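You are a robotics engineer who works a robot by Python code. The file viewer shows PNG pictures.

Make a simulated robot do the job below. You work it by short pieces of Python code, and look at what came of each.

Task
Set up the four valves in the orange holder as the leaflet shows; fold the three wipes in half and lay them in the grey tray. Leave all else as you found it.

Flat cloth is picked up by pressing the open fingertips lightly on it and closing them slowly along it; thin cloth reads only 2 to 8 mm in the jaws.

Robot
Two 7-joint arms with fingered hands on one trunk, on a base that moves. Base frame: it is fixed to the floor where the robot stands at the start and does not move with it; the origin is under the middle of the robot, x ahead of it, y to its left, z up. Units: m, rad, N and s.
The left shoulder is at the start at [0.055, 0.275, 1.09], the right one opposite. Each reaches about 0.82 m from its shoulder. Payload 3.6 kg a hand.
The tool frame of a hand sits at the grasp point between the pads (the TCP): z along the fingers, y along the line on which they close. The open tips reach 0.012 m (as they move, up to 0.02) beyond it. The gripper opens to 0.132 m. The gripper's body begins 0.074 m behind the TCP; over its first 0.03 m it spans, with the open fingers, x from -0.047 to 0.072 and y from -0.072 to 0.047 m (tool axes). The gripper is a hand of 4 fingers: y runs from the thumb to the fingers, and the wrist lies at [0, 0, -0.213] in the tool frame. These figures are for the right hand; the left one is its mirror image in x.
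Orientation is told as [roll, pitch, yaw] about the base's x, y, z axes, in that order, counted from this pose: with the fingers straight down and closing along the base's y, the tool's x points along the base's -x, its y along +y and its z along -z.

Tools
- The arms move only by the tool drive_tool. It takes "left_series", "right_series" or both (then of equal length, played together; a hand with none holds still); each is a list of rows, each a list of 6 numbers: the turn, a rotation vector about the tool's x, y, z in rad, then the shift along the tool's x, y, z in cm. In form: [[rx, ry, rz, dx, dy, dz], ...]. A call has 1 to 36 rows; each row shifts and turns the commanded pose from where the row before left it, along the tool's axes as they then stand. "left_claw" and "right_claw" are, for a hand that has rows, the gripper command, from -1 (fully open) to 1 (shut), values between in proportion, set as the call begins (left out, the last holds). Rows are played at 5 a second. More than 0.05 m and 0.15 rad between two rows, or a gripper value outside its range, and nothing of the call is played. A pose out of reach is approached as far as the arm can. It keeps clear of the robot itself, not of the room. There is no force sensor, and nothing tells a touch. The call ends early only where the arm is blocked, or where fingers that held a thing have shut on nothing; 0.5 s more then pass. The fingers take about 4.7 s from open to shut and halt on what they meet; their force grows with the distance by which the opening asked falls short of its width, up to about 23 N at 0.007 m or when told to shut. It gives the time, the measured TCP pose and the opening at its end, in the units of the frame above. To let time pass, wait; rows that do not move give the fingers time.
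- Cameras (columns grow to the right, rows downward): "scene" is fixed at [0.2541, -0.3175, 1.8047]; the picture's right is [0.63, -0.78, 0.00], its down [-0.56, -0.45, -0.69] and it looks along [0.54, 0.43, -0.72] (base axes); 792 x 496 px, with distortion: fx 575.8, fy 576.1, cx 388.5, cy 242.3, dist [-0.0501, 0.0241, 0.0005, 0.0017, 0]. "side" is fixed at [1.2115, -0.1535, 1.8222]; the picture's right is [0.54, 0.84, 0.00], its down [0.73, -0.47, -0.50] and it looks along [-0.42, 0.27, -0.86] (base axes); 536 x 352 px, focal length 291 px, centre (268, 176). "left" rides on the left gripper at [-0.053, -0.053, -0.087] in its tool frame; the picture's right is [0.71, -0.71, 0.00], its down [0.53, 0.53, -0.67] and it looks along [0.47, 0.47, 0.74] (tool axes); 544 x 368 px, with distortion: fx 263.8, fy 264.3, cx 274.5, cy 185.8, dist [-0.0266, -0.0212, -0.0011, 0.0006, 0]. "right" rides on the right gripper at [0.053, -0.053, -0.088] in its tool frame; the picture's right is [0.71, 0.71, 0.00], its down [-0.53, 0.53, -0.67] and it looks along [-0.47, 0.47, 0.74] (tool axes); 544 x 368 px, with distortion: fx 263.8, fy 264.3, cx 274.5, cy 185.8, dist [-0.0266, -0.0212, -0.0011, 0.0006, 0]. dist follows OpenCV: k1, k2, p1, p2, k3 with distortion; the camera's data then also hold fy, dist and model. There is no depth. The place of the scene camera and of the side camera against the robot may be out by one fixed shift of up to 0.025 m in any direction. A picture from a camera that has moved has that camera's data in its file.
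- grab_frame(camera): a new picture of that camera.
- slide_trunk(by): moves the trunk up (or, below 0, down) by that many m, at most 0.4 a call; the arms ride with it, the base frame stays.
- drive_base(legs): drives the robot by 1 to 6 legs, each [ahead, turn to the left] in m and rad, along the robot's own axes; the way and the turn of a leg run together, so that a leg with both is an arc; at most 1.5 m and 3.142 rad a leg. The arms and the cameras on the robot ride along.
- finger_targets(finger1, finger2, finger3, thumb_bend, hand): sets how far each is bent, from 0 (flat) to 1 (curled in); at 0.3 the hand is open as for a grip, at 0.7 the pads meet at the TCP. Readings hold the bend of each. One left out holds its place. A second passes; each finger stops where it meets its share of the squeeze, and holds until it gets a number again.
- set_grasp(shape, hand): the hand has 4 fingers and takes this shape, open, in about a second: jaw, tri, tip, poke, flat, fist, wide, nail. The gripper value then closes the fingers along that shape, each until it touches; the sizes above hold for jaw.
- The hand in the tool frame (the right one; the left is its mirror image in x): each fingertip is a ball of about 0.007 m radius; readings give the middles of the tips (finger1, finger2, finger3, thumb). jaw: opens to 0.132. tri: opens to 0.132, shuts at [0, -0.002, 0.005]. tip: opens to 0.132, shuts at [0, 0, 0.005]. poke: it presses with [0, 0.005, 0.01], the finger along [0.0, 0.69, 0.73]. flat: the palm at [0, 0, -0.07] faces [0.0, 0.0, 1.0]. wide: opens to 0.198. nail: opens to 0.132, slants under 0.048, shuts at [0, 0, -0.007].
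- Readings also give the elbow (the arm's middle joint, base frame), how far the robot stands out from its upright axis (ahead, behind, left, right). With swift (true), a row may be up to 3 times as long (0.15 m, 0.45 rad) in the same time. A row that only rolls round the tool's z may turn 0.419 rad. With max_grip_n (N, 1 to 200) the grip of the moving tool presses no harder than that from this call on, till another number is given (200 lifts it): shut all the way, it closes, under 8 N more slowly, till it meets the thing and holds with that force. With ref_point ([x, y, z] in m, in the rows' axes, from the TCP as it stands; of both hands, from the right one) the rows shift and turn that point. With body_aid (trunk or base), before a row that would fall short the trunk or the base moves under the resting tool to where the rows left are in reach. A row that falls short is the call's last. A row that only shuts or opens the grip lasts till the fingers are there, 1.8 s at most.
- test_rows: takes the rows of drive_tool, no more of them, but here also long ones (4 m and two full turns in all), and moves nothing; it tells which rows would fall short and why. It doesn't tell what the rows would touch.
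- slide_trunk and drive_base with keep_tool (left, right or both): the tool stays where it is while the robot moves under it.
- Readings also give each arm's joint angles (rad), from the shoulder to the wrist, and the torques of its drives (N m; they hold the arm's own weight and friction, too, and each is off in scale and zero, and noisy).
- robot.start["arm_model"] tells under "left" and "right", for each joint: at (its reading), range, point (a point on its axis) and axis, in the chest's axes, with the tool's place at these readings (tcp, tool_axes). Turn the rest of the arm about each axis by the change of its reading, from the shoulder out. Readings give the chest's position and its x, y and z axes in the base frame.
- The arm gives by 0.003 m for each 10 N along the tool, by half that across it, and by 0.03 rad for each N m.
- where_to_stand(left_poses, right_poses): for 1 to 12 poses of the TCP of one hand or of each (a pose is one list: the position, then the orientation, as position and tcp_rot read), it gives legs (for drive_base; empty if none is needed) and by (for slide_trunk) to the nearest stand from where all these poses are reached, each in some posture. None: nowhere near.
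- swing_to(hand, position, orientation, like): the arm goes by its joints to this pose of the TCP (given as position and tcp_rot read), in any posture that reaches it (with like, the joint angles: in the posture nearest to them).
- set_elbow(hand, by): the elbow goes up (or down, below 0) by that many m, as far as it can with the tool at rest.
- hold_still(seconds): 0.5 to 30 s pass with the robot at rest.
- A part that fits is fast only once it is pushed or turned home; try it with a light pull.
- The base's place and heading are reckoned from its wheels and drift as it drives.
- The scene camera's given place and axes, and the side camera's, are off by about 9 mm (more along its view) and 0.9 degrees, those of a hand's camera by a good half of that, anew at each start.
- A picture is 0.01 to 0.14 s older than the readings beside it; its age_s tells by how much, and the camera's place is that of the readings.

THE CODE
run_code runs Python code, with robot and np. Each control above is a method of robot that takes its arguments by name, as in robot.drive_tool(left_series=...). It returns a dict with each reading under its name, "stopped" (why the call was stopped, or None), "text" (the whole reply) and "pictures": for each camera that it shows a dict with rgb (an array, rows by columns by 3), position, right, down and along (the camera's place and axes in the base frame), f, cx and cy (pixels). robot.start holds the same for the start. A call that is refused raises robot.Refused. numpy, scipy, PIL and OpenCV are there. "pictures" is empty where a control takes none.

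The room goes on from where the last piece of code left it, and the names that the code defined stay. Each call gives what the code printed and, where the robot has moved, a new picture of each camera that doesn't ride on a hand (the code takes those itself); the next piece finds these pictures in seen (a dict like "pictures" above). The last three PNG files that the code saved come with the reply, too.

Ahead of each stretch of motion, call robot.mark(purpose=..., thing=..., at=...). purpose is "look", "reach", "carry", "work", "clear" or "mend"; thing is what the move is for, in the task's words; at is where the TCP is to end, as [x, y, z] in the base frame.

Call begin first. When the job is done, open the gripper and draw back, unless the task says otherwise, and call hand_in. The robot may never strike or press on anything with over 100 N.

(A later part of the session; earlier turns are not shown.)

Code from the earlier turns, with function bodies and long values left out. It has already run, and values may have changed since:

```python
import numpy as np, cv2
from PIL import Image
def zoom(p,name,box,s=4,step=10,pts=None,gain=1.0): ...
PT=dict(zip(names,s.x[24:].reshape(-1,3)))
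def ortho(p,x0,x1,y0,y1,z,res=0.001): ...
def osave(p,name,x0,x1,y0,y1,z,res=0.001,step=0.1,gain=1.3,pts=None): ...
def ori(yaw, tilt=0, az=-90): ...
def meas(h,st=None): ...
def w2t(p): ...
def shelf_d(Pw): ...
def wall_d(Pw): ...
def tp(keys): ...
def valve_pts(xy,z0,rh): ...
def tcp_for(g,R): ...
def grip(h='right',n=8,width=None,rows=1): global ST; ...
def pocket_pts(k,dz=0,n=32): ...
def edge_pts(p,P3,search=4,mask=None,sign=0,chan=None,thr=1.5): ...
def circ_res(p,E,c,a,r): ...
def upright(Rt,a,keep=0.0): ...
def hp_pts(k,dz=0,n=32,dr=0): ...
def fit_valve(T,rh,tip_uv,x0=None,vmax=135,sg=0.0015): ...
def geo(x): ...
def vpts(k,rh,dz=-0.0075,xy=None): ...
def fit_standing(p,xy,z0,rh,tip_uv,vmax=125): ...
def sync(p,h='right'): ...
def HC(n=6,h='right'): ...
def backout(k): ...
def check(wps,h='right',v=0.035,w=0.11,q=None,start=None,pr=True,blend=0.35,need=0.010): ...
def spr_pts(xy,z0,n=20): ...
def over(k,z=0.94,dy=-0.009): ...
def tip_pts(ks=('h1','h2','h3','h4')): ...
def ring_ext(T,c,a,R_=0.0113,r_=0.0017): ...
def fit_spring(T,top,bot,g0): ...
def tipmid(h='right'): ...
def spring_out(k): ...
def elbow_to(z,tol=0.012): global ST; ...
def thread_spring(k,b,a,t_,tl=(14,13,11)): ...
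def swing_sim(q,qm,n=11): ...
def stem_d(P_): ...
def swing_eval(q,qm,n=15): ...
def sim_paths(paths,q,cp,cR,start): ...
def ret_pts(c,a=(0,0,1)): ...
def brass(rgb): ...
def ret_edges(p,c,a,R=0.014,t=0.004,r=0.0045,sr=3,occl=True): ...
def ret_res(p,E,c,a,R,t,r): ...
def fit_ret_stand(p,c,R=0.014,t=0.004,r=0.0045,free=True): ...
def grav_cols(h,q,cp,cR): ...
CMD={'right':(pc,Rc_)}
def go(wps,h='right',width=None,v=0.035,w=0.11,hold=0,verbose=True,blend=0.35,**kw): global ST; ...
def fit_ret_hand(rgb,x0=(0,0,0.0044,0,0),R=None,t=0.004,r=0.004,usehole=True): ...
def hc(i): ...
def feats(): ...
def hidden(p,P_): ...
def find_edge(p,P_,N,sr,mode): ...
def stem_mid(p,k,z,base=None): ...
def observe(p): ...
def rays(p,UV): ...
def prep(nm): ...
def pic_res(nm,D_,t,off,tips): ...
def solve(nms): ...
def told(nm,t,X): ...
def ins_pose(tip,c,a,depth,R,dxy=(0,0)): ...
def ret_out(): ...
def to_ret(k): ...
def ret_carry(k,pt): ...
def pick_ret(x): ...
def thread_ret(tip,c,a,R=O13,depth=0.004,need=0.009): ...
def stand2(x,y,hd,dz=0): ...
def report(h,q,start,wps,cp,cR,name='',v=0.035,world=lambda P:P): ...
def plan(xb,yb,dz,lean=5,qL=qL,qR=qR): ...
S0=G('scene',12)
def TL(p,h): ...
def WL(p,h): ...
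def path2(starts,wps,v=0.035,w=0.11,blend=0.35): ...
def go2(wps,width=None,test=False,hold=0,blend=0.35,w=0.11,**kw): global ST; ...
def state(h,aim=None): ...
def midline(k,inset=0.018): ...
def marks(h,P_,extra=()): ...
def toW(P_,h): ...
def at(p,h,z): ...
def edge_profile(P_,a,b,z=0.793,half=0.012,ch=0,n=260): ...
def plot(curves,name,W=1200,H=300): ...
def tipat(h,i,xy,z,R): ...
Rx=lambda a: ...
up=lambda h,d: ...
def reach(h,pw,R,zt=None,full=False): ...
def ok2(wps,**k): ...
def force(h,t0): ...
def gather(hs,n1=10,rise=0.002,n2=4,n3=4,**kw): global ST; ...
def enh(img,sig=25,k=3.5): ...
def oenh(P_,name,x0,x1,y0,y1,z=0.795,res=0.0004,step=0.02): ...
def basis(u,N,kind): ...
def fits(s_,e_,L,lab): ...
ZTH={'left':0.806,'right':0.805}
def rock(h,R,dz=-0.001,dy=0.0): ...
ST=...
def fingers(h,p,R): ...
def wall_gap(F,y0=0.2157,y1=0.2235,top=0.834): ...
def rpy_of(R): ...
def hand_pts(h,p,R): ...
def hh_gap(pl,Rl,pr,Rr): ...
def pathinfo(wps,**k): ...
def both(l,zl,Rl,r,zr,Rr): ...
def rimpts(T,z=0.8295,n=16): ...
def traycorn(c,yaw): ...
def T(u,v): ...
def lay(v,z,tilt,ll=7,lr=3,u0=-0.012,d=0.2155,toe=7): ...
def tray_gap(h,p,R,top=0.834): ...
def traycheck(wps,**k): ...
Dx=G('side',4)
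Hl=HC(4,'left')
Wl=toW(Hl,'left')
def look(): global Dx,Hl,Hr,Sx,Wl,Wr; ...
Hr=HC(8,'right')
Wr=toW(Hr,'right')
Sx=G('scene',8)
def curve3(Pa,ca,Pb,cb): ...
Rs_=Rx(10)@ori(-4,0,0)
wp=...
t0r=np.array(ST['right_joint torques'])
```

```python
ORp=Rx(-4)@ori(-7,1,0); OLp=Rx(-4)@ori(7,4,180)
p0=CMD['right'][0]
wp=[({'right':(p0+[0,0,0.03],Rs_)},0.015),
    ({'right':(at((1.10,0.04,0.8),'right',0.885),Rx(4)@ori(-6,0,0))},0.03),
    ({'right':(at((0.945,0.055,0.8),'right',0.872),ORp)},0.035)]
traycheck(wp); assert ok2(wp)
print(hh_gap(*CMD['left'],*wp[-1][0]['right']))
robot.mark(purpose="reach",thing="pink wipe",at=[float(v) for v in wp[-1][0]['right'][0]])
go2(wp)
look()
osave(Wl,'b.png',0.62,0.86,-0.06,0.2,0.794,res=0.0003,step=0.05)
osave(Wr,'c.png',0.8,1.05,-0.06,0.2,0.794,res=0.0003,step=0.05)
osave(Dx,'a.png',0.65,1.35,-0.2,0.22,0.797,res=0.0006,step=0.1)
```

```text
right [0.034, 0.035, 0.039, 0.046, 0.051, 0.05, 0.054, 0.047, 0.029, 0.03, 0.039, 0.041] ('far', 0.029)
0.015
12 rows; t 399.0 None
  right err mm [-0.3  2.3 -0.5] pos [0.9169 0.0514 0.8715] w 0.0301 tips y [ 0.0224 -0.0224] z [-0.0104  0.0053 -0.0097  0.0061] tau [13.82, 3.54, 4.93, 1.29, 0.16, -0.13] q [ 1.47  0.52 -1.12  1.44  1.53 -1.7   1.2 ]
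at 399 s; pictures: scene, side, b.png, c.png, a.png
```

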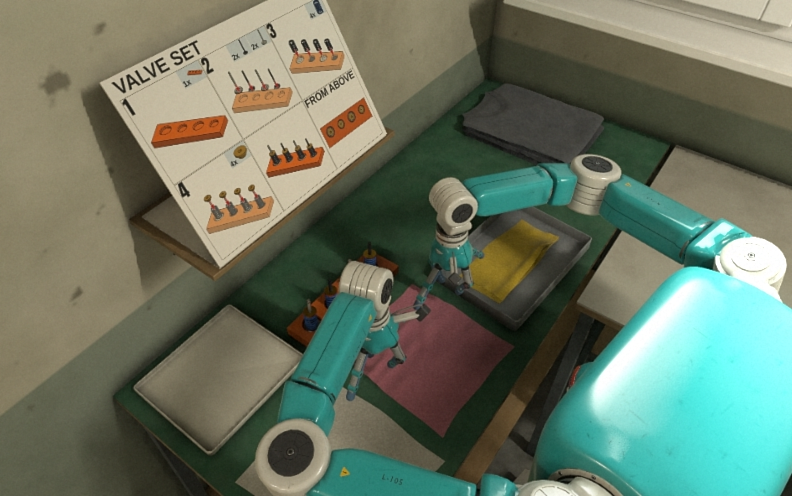

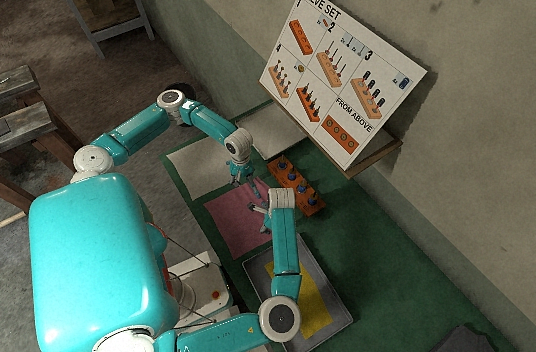

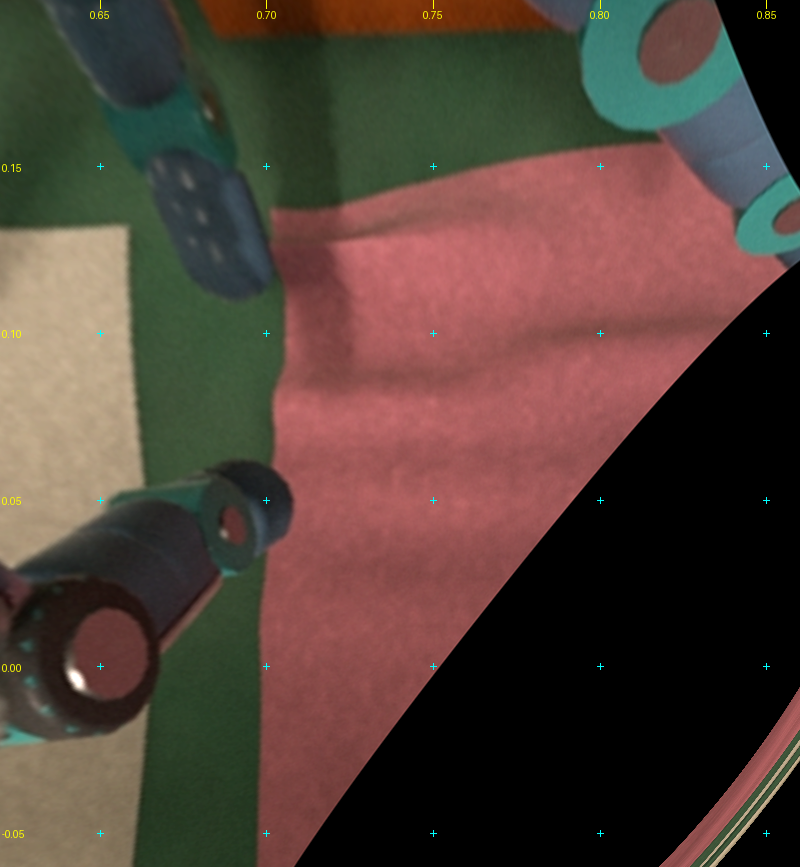

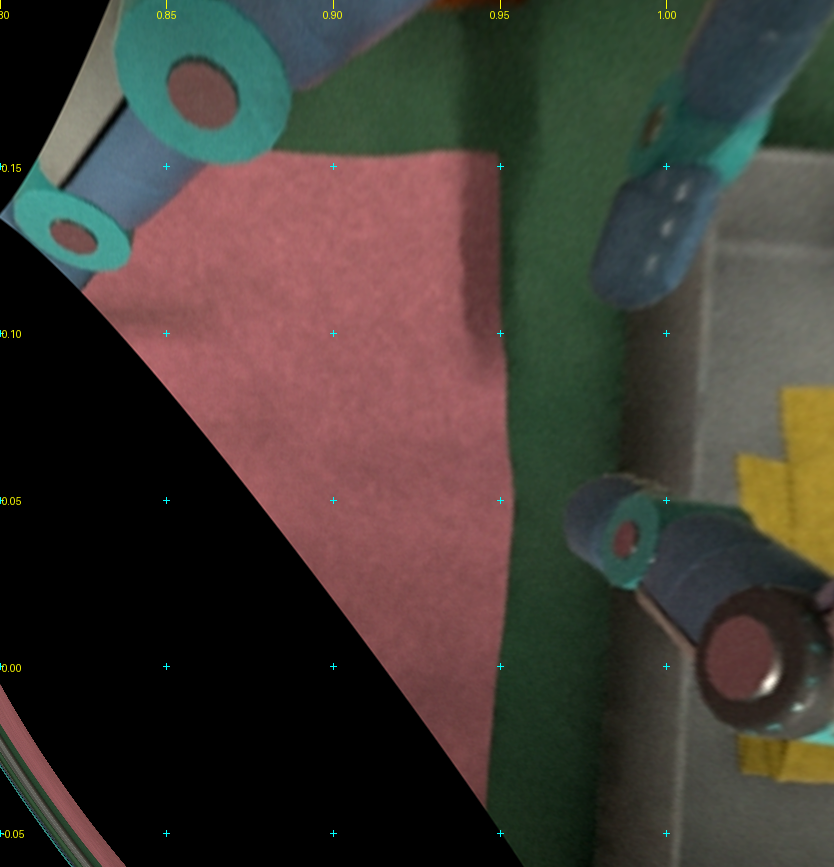

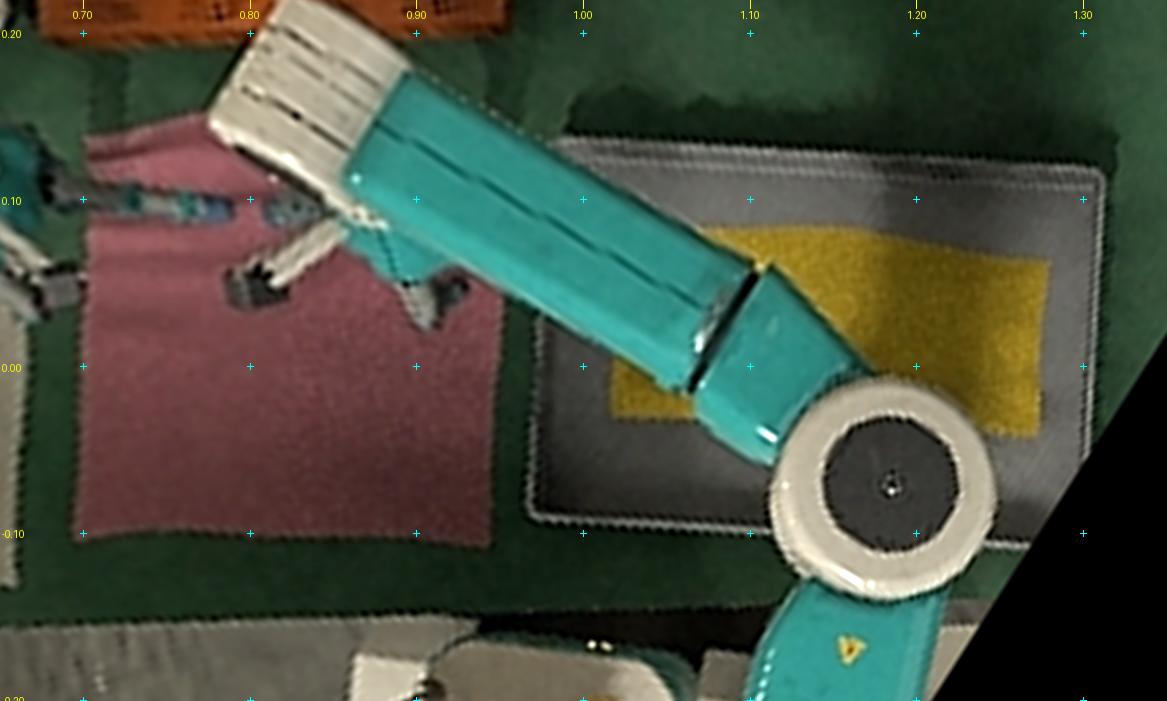

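```python
import cv2
def ymask(p,box,z):
    im=ortho(p,*box,z,0.001).astype(float); r,g,b=im[...,0],im[...,1],im[...,2]
    return ((r-b)>0.33*(r+g+b)/1.6)&(r>g)&(g>0.62*r)&(r>50),im
m0,im0=ymask(S0,(0.95,1.35,-0.2,0.2),0.794); m1,im1=ymask(Sx,(0.95,1.35,-0.2,0.2),0.800)
def big(m):
    n,l,st,_=cv2.connectedComponentsWithStats(m.astype(np.uint8)); k=1+st[1:,4].argmax(); return l==k
m0=big(m0); m1=big(m1); print(m0.sum(),m1.sum(),m1.sum()/m0.sum())
for m in (m0,m1):
    c=cv2.findContours(m.astype(np.uint8),cv2.RETR_EXTERNAL,cv2.CHAIN_APPROX_NONE)[0][0]; print(cv2.minAreaRect(c),cv2.contourArea(cv2.convexHull(c)))
Image.fromarray(np.clip(np.vstack([np.hstack([im0,im1])*1.3,np.repeat(np.hstack([m0,m1])[...,None],3,2)*255]),0,255).astype(np.uint8)).save('a.png')
print(PT)
```

```text
67409 27510 0.4081057425566319
((161.77252197265625, 179.23123168945312), (274.56878662109375, 262.60430908203125), 89.77442932128906) 69754.0
((196.10678100585938, 178.72767639160156), (262.5679016113281, 121.46204376220703), 1.432096242904663) 28608.5
{'Ra': array([0.4346, 0.2374, 0.8056]), 'Rb': array([0.5457, 0.2385, 0.806 ]), 'Rc': array([0.5899, 0.2861, 0.8061]), 'Rd': array([0.5503, 0.3933, 0.8059]), 'Sa': array([0.4815, 0.2715, 0.8808]), 'Sb': array([0.4945, 0.355 , 0.8805]), 'Ba': array([0.4359, 0.3499, 0.8809]), 'Bb': array([0.5862, 0.3382, 0.8808]), 'wA': array([0.6561, 0.1339, 0.7929]), 'wB': array([ 0.6572, -0.1318,  0.793 ]), 'wC': array([0.4024, 0.1312, 0.793 ]), 'wD': array([ 0.402 , -0.1352,  0.7929]), 'pA': array([0.9453, 0.143 , 0.7929]), 'pB': array([ 0.946 , -0.1233,  0.7929]), 'pC': array([0.6912, 0.1397, 0.7929]), 'pD': array([ 0.6918, -0.1267,  0.7927]), 'yA': array([1.2358, 0.1522, 0.7929]), 'yB': array([ 1.2361, -0.1151,  0.7929]), 'yC': array([0.9812, 0.1479, 0.7929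]), 'yD': array([ 0.982 , -0.1184,  0.7929]), 'h3': array([0.8494, 0.2464, 0.8148]), 'h4': array([0.9148, 0.25  , 0.8148]), 'hA': array([0.9539, 0.2853, 0.8149]), 'hB': array([0.9564, 0.1992, 0.815 ]), 'hD': array([0.6844, 0.1922, 0.815 ]), 'hC': array([0.6819, 0.2774, 0.8149]), 'tA': array([1.3008, 0.4368, 0.8295]), 'tB': array([1.3061, 0.2204, 0.8295]), 'tC': array([0.9815, 0.4267, 0.8295]), 'tD': array([0.9868, 0.2109, 0.8295]), 'lf': array([0.9851, 0.255 , 1.1338]), 'Pa': array([0.4282, 0.2973, 0.8356]), 'Pb': array([0.4239, 0.396 , 0.8353]), 'Pc': array([0.6268, 0.2266, 0.8355]), 'Pd': array([0.6215, 0.3912, 0.8356]), 'h1': array([0.7197, 0.2434, 0.8149]), 'h2': array([0.7844, 0.2454, 0.8148])}
at 399 s; pictures: a.png
```

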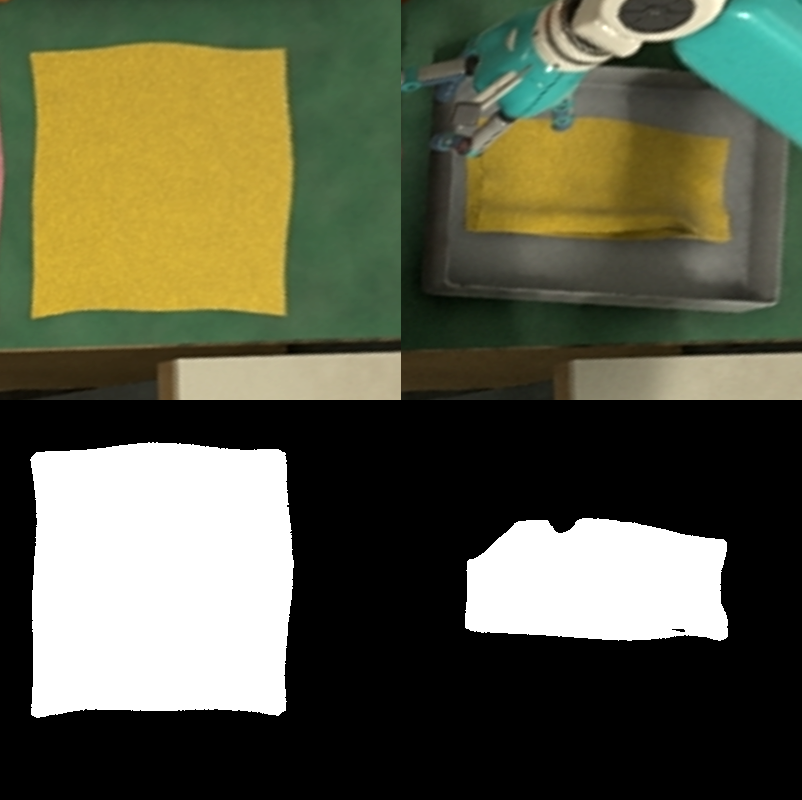

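```python
print(ZTH)
robot.mark(purpose="reach",thing="pink wipe",at=[float(v) for v in at((0.939,0.05,0.8),'right',0.81)])
for h in ('left','right'):
    ST=robot.finger_targets(finger2=0.65,thumb_bend=0.47,hand=h); print(h,ST[h+'_fingertips'])
def tips2(i,l,r,dz,Rl,Rr): return {'left':tipat('left',i,l,ZTH['left']+dz,Rl),'right':tipat('right',i,r,ZTH['right']+dz,Rr)}
wp=[(tips2(1,(0.717,0.067),(0.939,0.064),0.010,OLp,ORp),0.02),
    (tips2(1,(0.717,0.067),(0.939,0.064),-0.0017,OLp,ORp),0.005)]
wpd=[(tips2(1,(0.717,0.067-0.034),(0.939,0.064-0.034),-0.0017,OLp,ORp),0.007)]
traycheck(wp+wpd,blend=0.12); P=pathinfo(wp+wpd,blend=0.12); assert ok2(wp+wpd,blend=0.12)
for h in ('left','right'):
    p,R=wp[-1][0][h]; print(h,np.round((p+np.array(ST[h+'_fingertips'])@R.T)[:,2],4))
t0={h:np.array(ST[h+'_joint torques']) for h in ('left','right')}
go2(wp,blend=0.15); print({h:force(h,t0[h]) for h in t0})
```

```text
{'left': 0.806, 'right': 0.805}
left [[-0.096, -0.0003, -0.0092], [0.0007, 0.0152, 0.0055], [0.0949, -0.0003, -0.0091], [-0.0011, -0.0439, 0.0055]]
right [[0.0963, 0.0002, -0.0104], [0.0004, 0.0151, 0.0052], [-0.0965, 0.0003, -0.0097], [-0.0005, -0.0455, 0.0048]]
left [0.163, 0.162, 0.163, 0.163, 0.163, 0.163, 0.162, 0.162, 0.162, 0.161, 0.161] ('inner', 0.161)
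right [0.037, 0.034, 0.034, 0.03, 0.026, 0.024, 0.024, 0.025, 0.025, 0.025, 0.025] ('outer', 0.024)
11 rows; dist [0.22  0.219 0.219 0.219 0.219 0.219 0.219 0.219 0.219 0.219 0.219] 
 gap [0.015, 0.014, 0.013, 0.013, 0.013, 0.013, 0.013, 0.013, 0.013, 0.013, 0.013]
left [0.826  0.8043 0.8143 0.809 ]
right [0.8208 0.8033 0.8184 0.808 ]
6 rows; t 402.3 None
  left err mm [ 0.3 -0.6  0.8] pos [0.6886 0.0468 0.8118] w 0.0913 tips y [ 0.0152 -0.0439] z [-0.0092  0.0055 -0.0091  0.0055] tau [12.47, 3.54, 5.97, 1.05, -0.26, -0.07] q [ 1.25  0.83 -1.14  1.77 -1.65  1.53 -1.74]
  right err mm [0.3 3.8 1. ] pos [0.9101 0.0473 0.8106] w 0.0922 tips y [ 0.0151 -0.0455] z [-0.0104  0.0052 -0.0097  0.0048] tau [12.27, 1.31, 3.67, 1.96, 0.43, -0.1] q [ 1.38  0.47 -1.17  1.43  1.44 -1.61  1.2 ]
{'left': 3.4, 'right': 4.8}
at 402 s; pictures: scene, side
```

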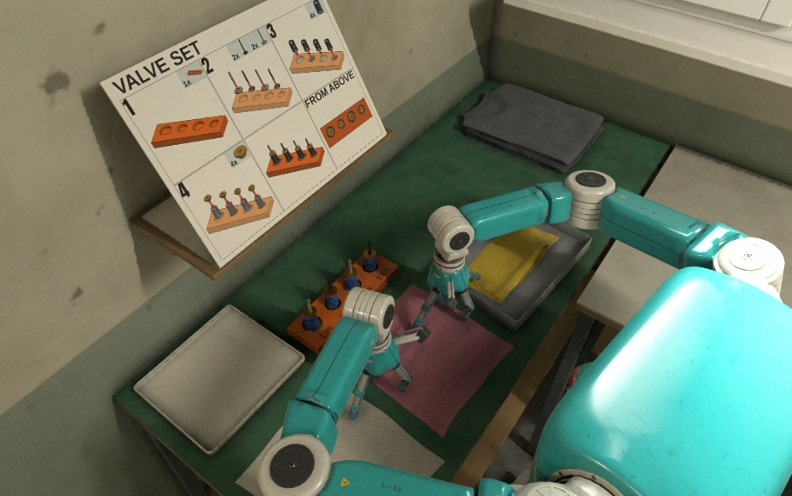

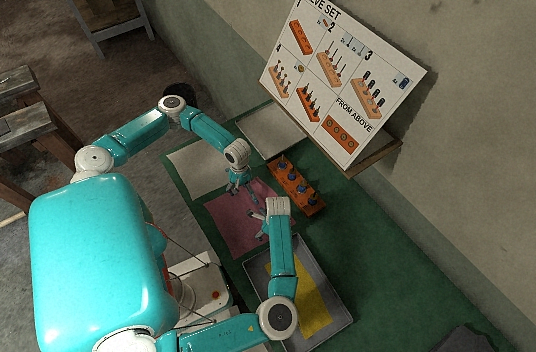

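```python
assert ok2(wpd,blend=0.15)
robot.mark(purpose="work",thing="pink wipe",at=[float(v) for v in wpd[-1][0]['right'][0]])
go2(wpd,blend=0.15)
look()
zoom(Hr,'c.png',(0,0,544,368),s=2,step=50,gain=1.3)
zoom(Hl,'b.png',(0,0,544,368),s=2,step=50,gain=1.3)
a_=np.clip(np.hstack([ortho(Dx,0.65,1.0,-0.17,0.2,0.794,0.0006),ortho(Sx,0.65,1.0,-0.17,0.2,0.794,0.0006)])*1.4,0,255).astype(np.uint8)
def dual(name,x0,x1,y0,y1,z,res=0.0006,step=0.05,gain=1.4,pts=None):
    osave(Dx,'_1.png',x0,x1,y0,y1,z,res,step,gain,pts); osave(Sx,'_2.png',x0,x1,y0,y1,z,res,step,gain,pts)
    Image.fromarray(np.hstack([np.array(Image.open('_1.png')),np.array(Image.open('_2.png'))])).save(name)
    import os; os.remove('_1.png'); os.remove('_2.png')
dual('a.png',0.65,1.0,-0.17,0.2,0.794)
zoom(Hr,'c.png',(0,0,544,368),s=2,step=50,gain=1.3)
zoom(Hl,'b.png',(0,0,544,368),s=2,step=50,gain=1.3)
```

```text
6 rows; t 403.9 None
  left err mm [0.5 0.5 1.4] pos [0.689  0.0139 0.8124] w 0.0913 tips y [ 0.0155 -0.0439] z [-0.0092  0.0061 -0.0091  0.0055] tau [10.9, 3.02, 5.27, 1.45, 0.28, 0.51] q [ 1.23  0.86 -1.14  1.92 -1.66  1.52 -1.63]
  right err mm [-0.5  5.   2.6] pos [0.9095 0.0145 0.8122] w 0.0922 tips y [ 0.0179 -0.0455] z [-0.0104  0.0053 -0.0097  0.0048] tau [9.26, 2.17, 2.11, 1.99, 0.93, -0.61] q [ 1.35  0.52 -1.16  1.6   1.43 -1.62  1.32]
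at 404 s; pictures: scene, side, a.png, c.png, b.png
```

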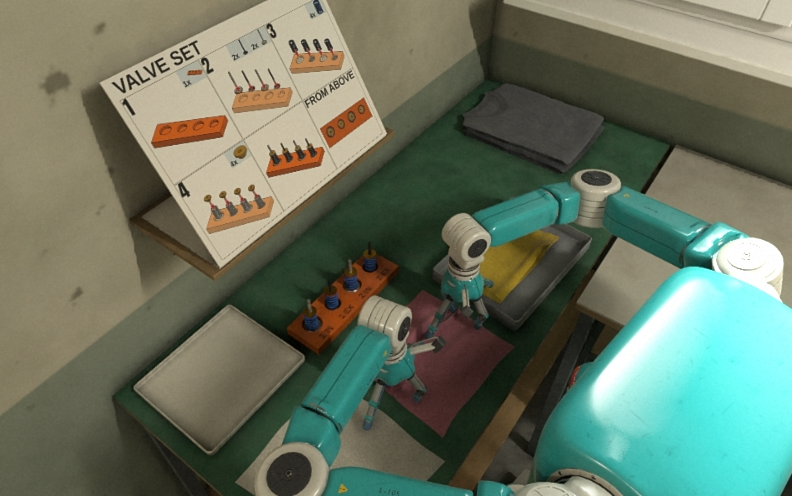

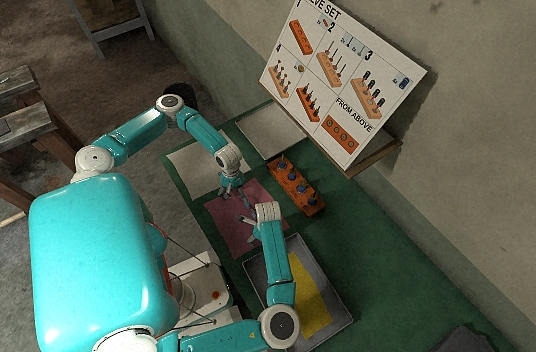

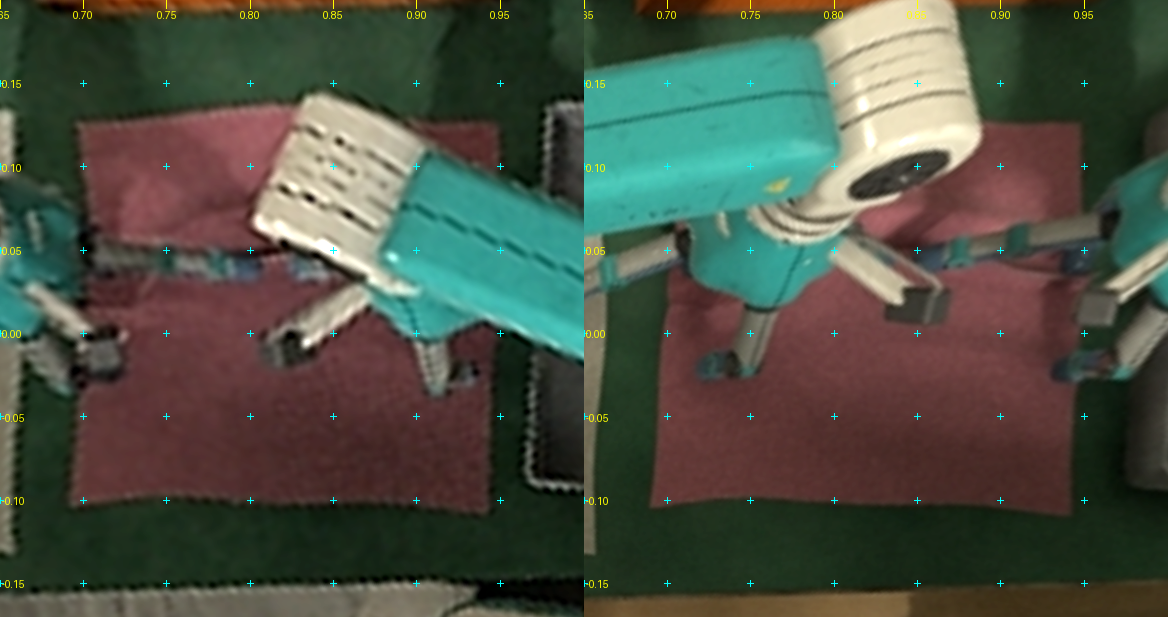

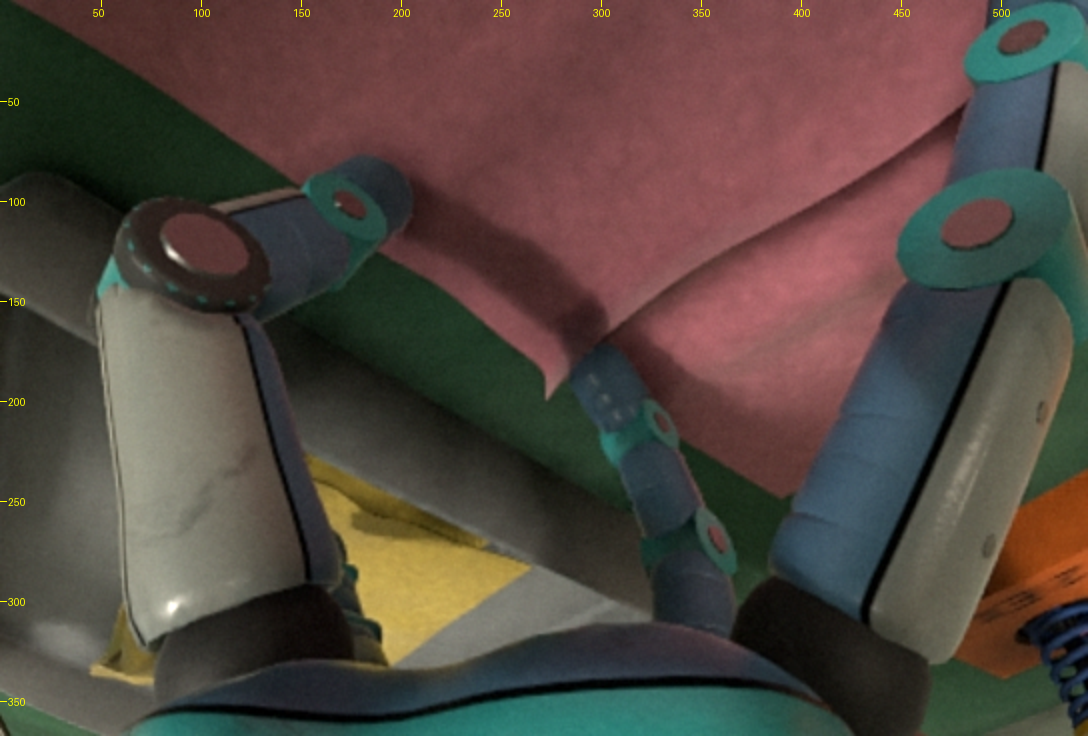

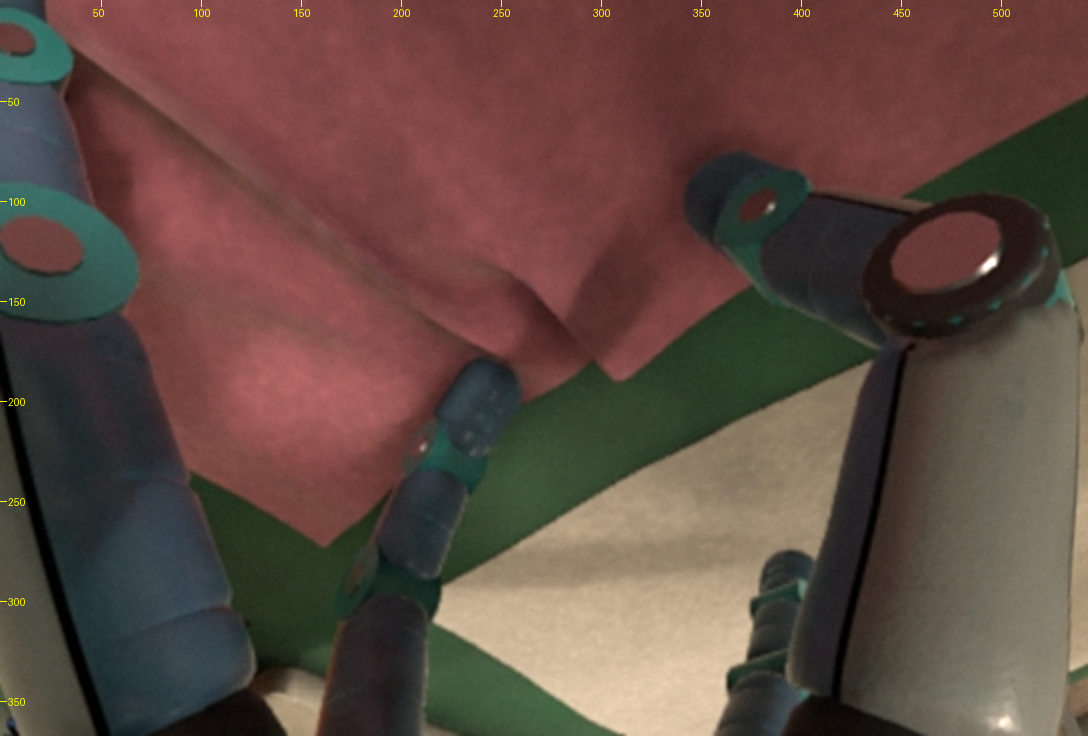

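```python
def tipw(h,i=1):
    p,R=meas(h); return WL(p+R@np.array(ST[h+'_fingertips'][i]),h)
print(tipw('left'),tipw('right'))
wp=[(tips2(1,(0.717,0.070),(0.939,0.068),-0.0012,OLp,ORp),0.008)]
assert ok2(wp,blend=0.15)
robot.mark(purpose="mend",thing="pink wipe",at=[float(v) for v in wp[-1][0]['right'][0]])
go2(wp,blend=0.15)
look(); print(tipw('left'),tipw('right'))
dual('a.png',0.65,1.0,-0.17,0.2,0.794)
zoom(Hr,'c.png',(0,0,544,368),s=2,step=50,gain=1.3)
zoom(Hl,'b.png',(0,0,544,368),s=2,step=50,gain=1.3)
```

```text
[0.7186 0.0339 0.8036] [0.9387 0.0376 0.8066]
6 rows; t 405.5 None
  left err mm [ 0.7 -0.3 -0.1] pos [0.6879 0.0497 0.812 ] w 0.0913 tips y [ 0.014  -0.0439] z [-0.0092  0.005  -0.0091  0.0055] tau [14.74, 3.59, 6.88, 1.52, -0.41, 0.12] q [ 1.25  0.83 -1.14  1.76 -1.65  1.53 -1.75]
  right err mm [ 0.3  2.2 -0.2] pos [0.9098 0.0469 0.8102] w 0.0922 tips y [ 0.0127 -0.0455] z [-0.0104  0.0043 -0.0097  0.0048] tau [13.42, 2.7, 4.74, 2.09, 0.04, -0.02] q [ 1.38  0.47 -1.16  1.42  1.44 -1.62  1.2 ]
[0.7171 0.0682 0.8043] [0.9387 0.0653 0.8061]
at 406 s; pictures: scene, side, a.png, c.png, b.png
```

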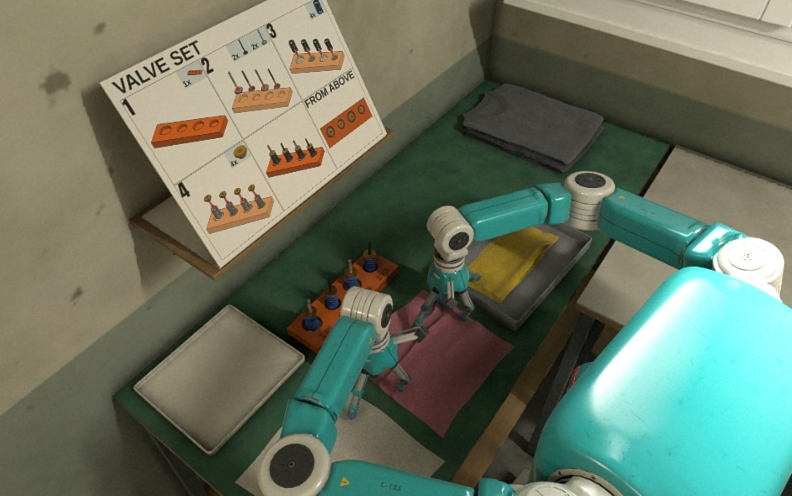

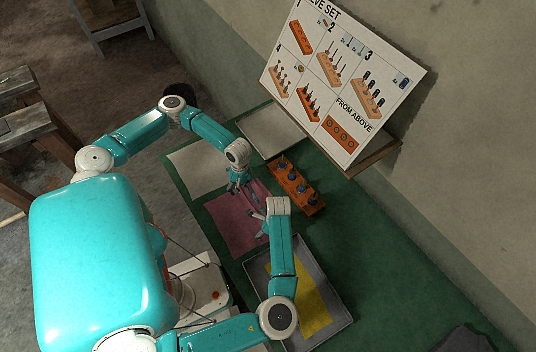

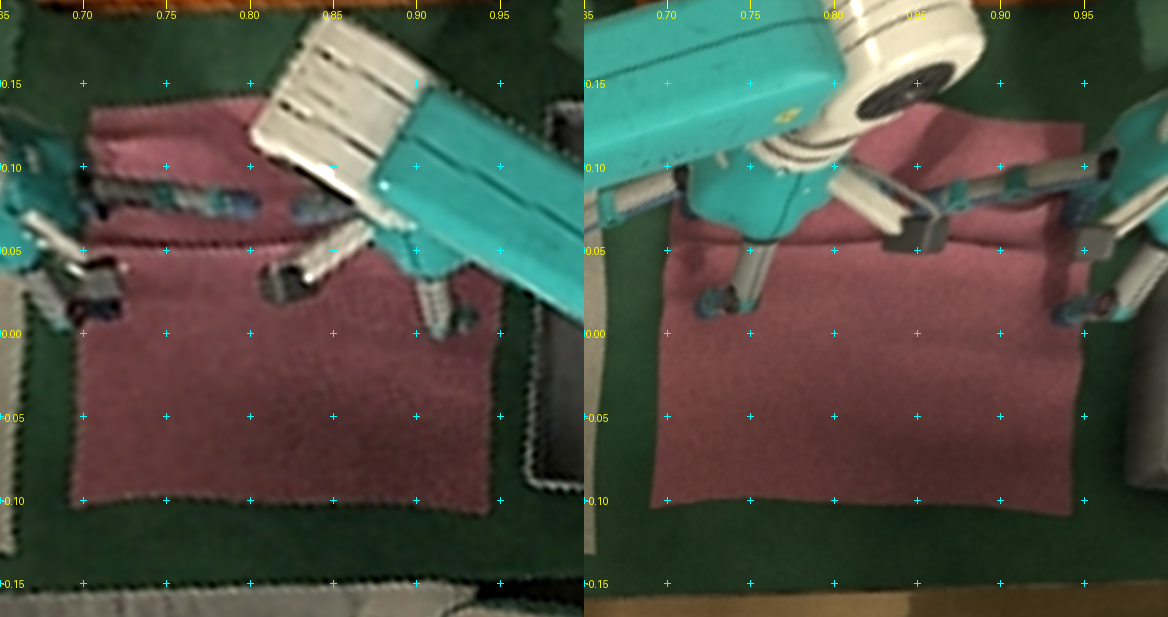

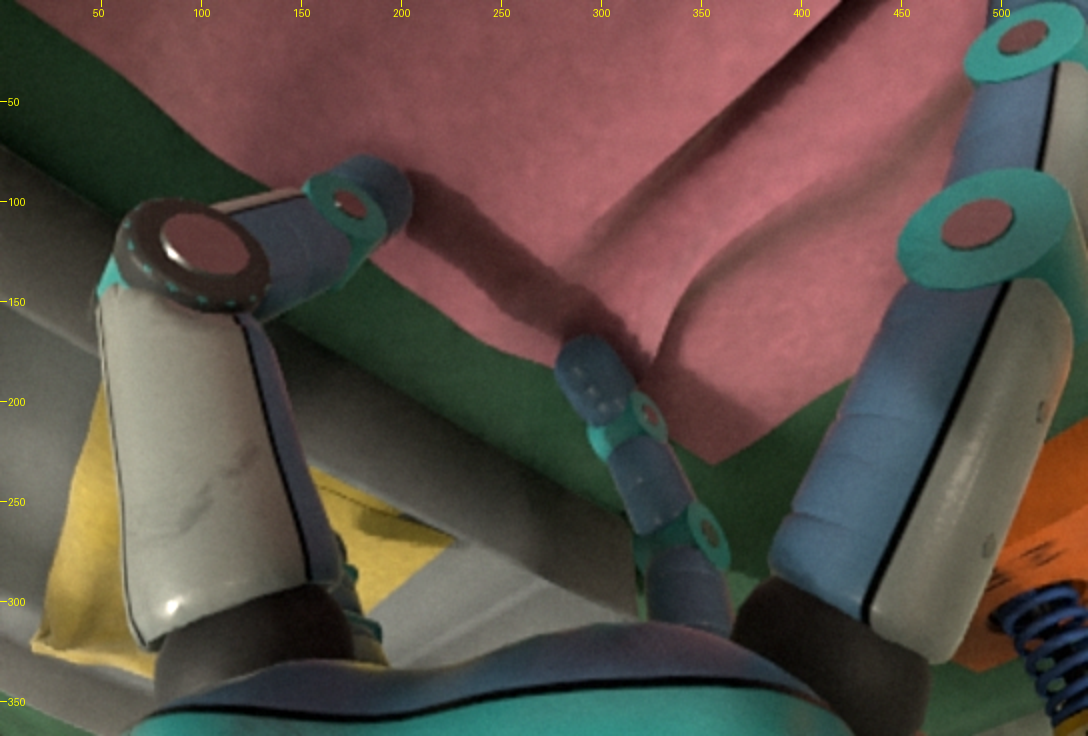

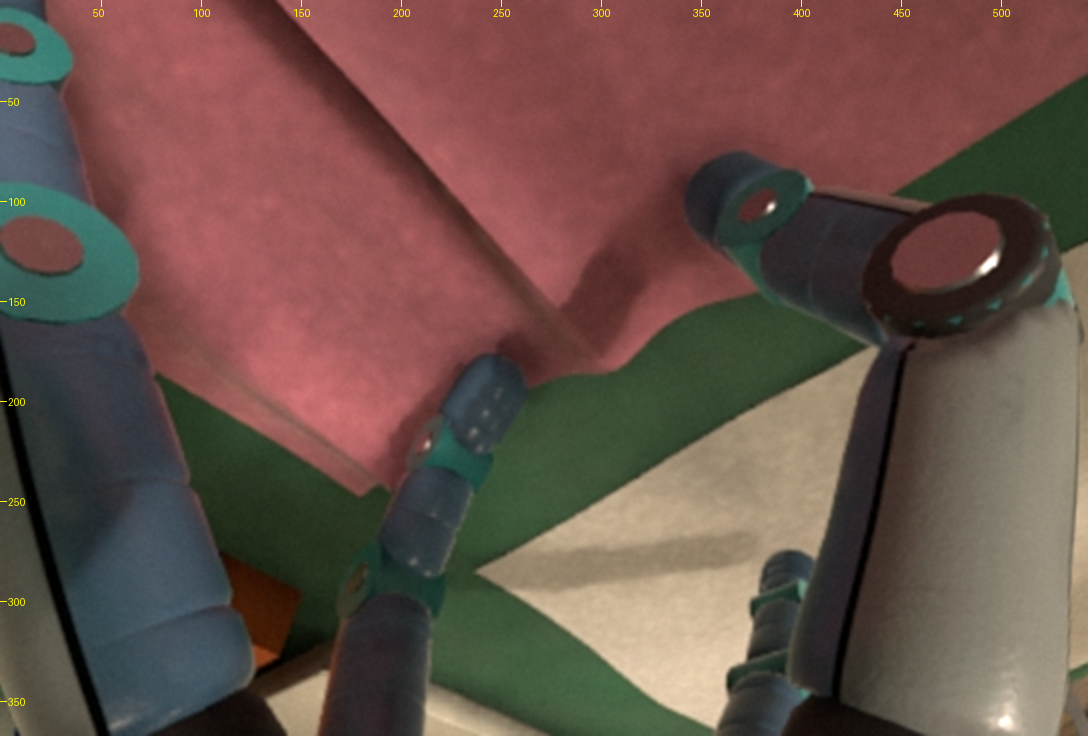

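```python
wp=[(tips2(1,(0.717,0.080),(0.939,0.079),-0.002,OLp,ORp),0.006)]
assert ok2(wp,blend=0.15)
robot.mark(purpose="mend",thing="pink wipe",at=[float(v) for v in wp[-1][0]['right'][0]])
go2(wp,blend=0.15)
look(); print(tipw('left'),tipw('right'))
dual('a.png',0.65,1.0,-0.17,0.2,0.794)
zoom(Hr,'c.png',(0,0,544,368),s=2,step=50,gain=1.3)
zoom(Hl,'b.png',(0,0,544,368),s=2,step=50,gain=1.3)
```

```text
4 rows; t 406.9 None
  left err mm [ 0.4 -0.8  0.7] pos [0.6881 0.0607 0.8108] w 0.0913 tips y [ 0.0118 -0.0439] z [-0.0092  0.0042 -0.0091  0.0055] tau [13.7, 5.11, 6.5, 0.64, -0.56, 0.33] q [ 1.26  0.82 -1.14  1.71 -1.65  1.53 -1.78]
  right err mm [0.1 2.2 0. ] pos [0.9099 0.063  0.8082] w 0.0922 tips y [ 0.0102 -0.0455] z [-0.0104  0.002  -0.0097  0.0048] tau [14.27, 2.56, 4.59, 1.07, -0.09, 0.11] q [ 1.39  0.44 -1.16  1.33  1.43 -1.61  1.14]
[0.7171 0.0771 0.8041] [0.9392 0.0788 0.8066]
at 407 s; pictures: scene, side, a.png, c.png, b.png
```

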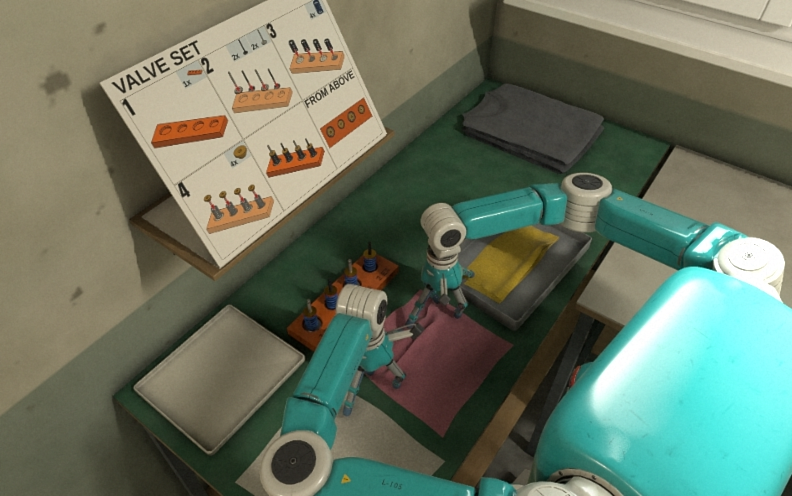

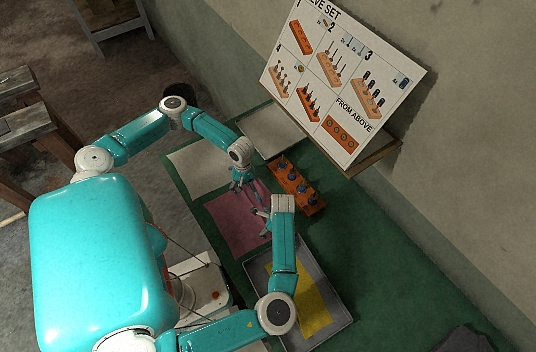

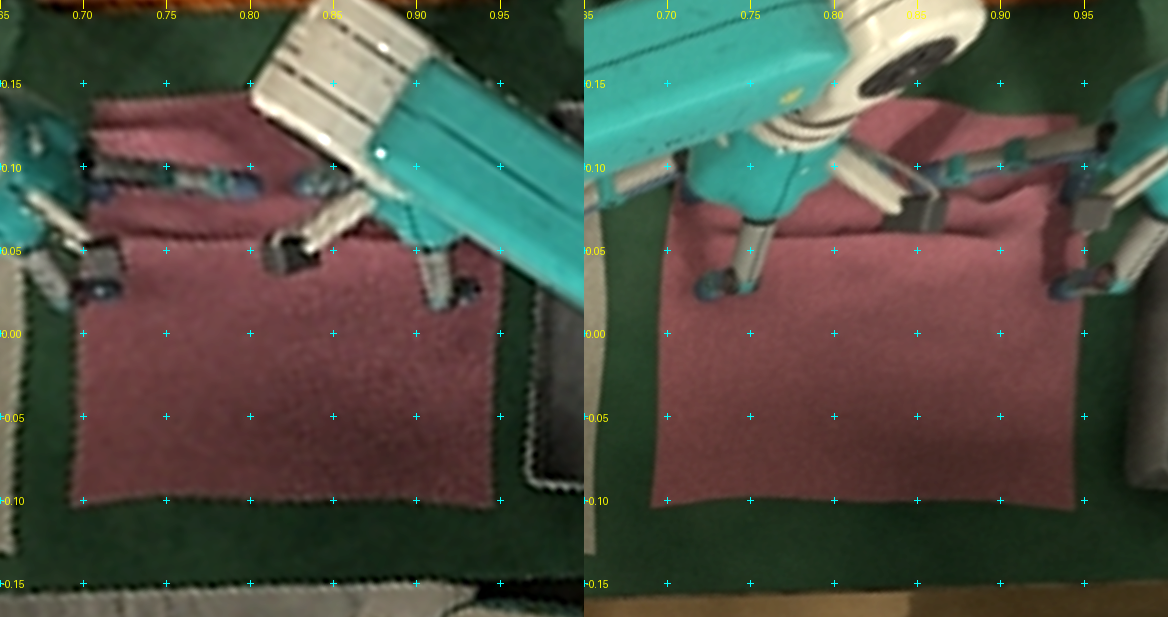

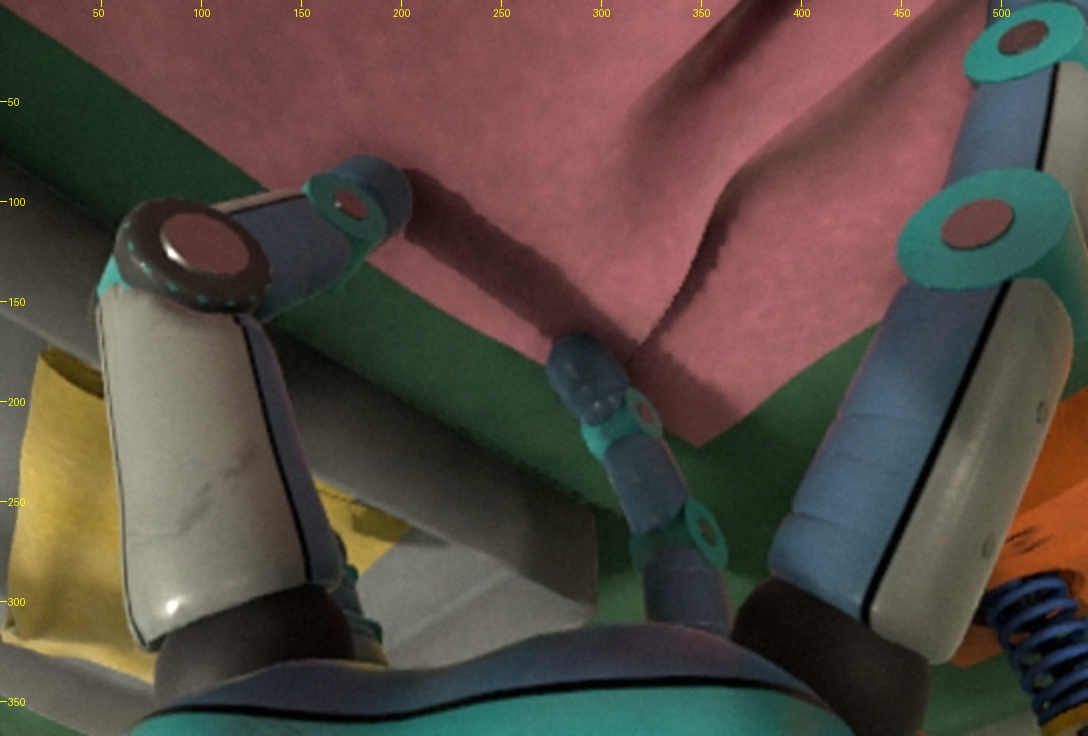

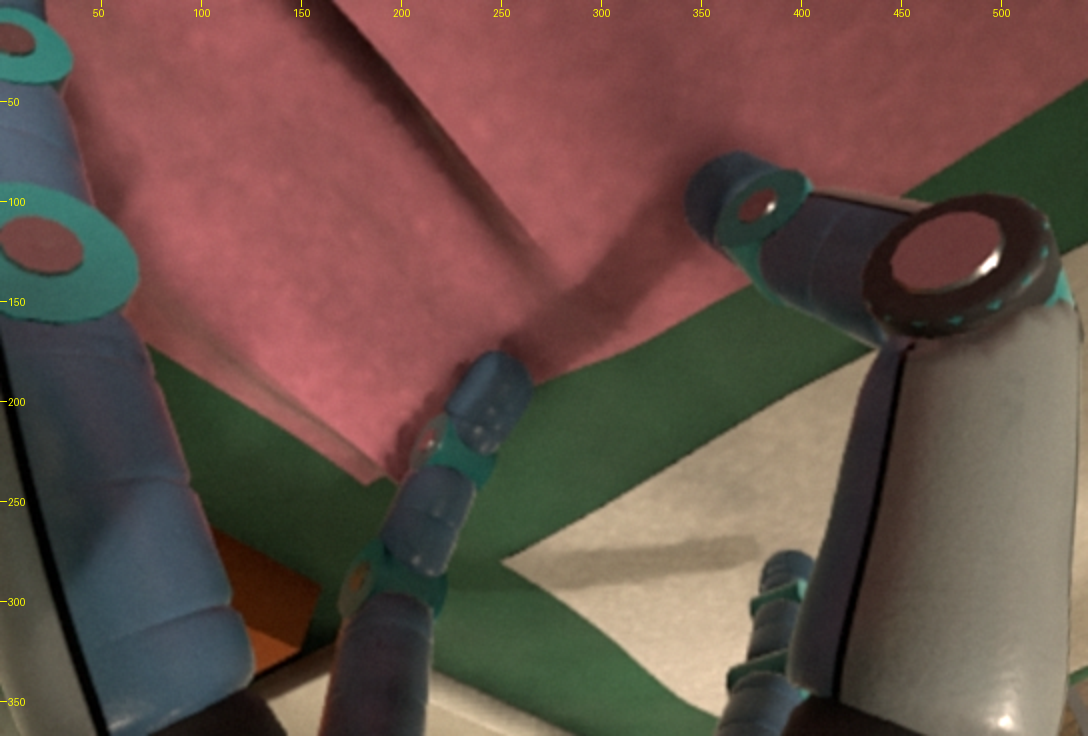

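```python
def tipn(h,t,xy,z,R):
    X=TL([xy[0],xy[1],0.8],h); X[2]=z; return (X-R@np.array(t),R)
FAR=[0,0.015,0.0053]
def far2(l,r,dz,Rl,Rr): return {'left':tipn('left',FAR,l,ZTH['left']+dz,Rl),'right':tipn('right',FAR,r,ZTH['right']+dz,Rr)}
up={h:(CMD[h][0]+[0,0,0.009],CMD[h][1]) for h in ('left','right')}
wp=[(up,0.009),(far2((0.716,0.0575),(0.938,0.0535),0.007,OLp,ORp),0.015),(far2((0.716,0.0575),(0.938,0.0535),-0.0017,OLp,ORp),0.005)]
assert ok2(wp,blend=0.1)
robot.mark(purpose="work",thing="pink wipe",at=[float(v) for v in wp[-1][0]['right'][0]])
go2(wp,blend=0.1); print(tipw('left'),tipw('right'))
a0,b0=tipw('left'),tipw('right')
wp=[(far2((0.716,0.0575-0.031),(0.938,0.0535-0.032),-0.0017,OLp,ORp),0.007)]
assert ok2(wp,blend=0.15)
go2(wp,blend=0.15)
look(); print(tipw('left'),tipw('right'))
dual('a.png',0.65,1.0,-0.17,0.2,0.794)
zoom(Hr,'c.png',(0,0,544,368),s=2,step=50,gain=1.3)
zoom(Hl,'b.png',(0,0,544,368),s=2,step=50,gain=1.3)
```

```text
6 rows; t 408.6 None
  left err mm [ 0.7 -0.7  1. ] pos [0.6874 0.0373 0.8117] w 0.0913 tips y [ 0.0144 -0.0439] z [-0.0092  0.006  -0.0091  0.0055] tau [13.14, 3.2, 6.12, 0.75, -0.08, 0.06] q [ 1.25  0.85 -1.14  1.82 -1.66  1.53 -1.71]
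  right err mm [0.3 2.6 0.9] pos [0.9088 0.0357 0.8106] w 0.0922 tips y [ 0.0145 -0.0455] z [-0.0104  0.005  -0.0097  0.0048] tau [11.88, 2.46, 3.68, 2.08, 0.35, -0.02] q [ 1.37  0.49 -1.18  1.48  1.44 -1.61  1.24]
[0.7166 0.0561 0.803 ] [0.9386 0.0556 0.8056]
6 rows; t 410.2 None
  left err mm [1.  0.5 1.7] pos [0.6879 0.0075 0.8124] w 0.0913 tips y [ 0.0157 -0.0439] z [-0.0092  0.0058 -0.0091  0.0055] tau [11.38, 3.22, 4.92, 1.12, 0.19, 0.26] q [ 1.23  0.87 -1.14  1.94 -1.67  1.52 -1.61]
  right err mm [-0.5  4.6  2.4] pos [0.9082 0.0057 0.8121] w 0.0922 tips y [ 0.0182 -0.0455] z [-0.0104  0.0059 -0.0097  0.0048] tau [9.71, 1.88, 2.26, 2.5, 0.99, -0.47] q [ 1.35  0.53 -1.17  1.64  1.44 -1.62  1.35]
[0.717  0.0277 0.8039] [0.9375 0.0292 0.8059]
at 410 s; pictures: scene, side, a.png, c.png, b.png
```

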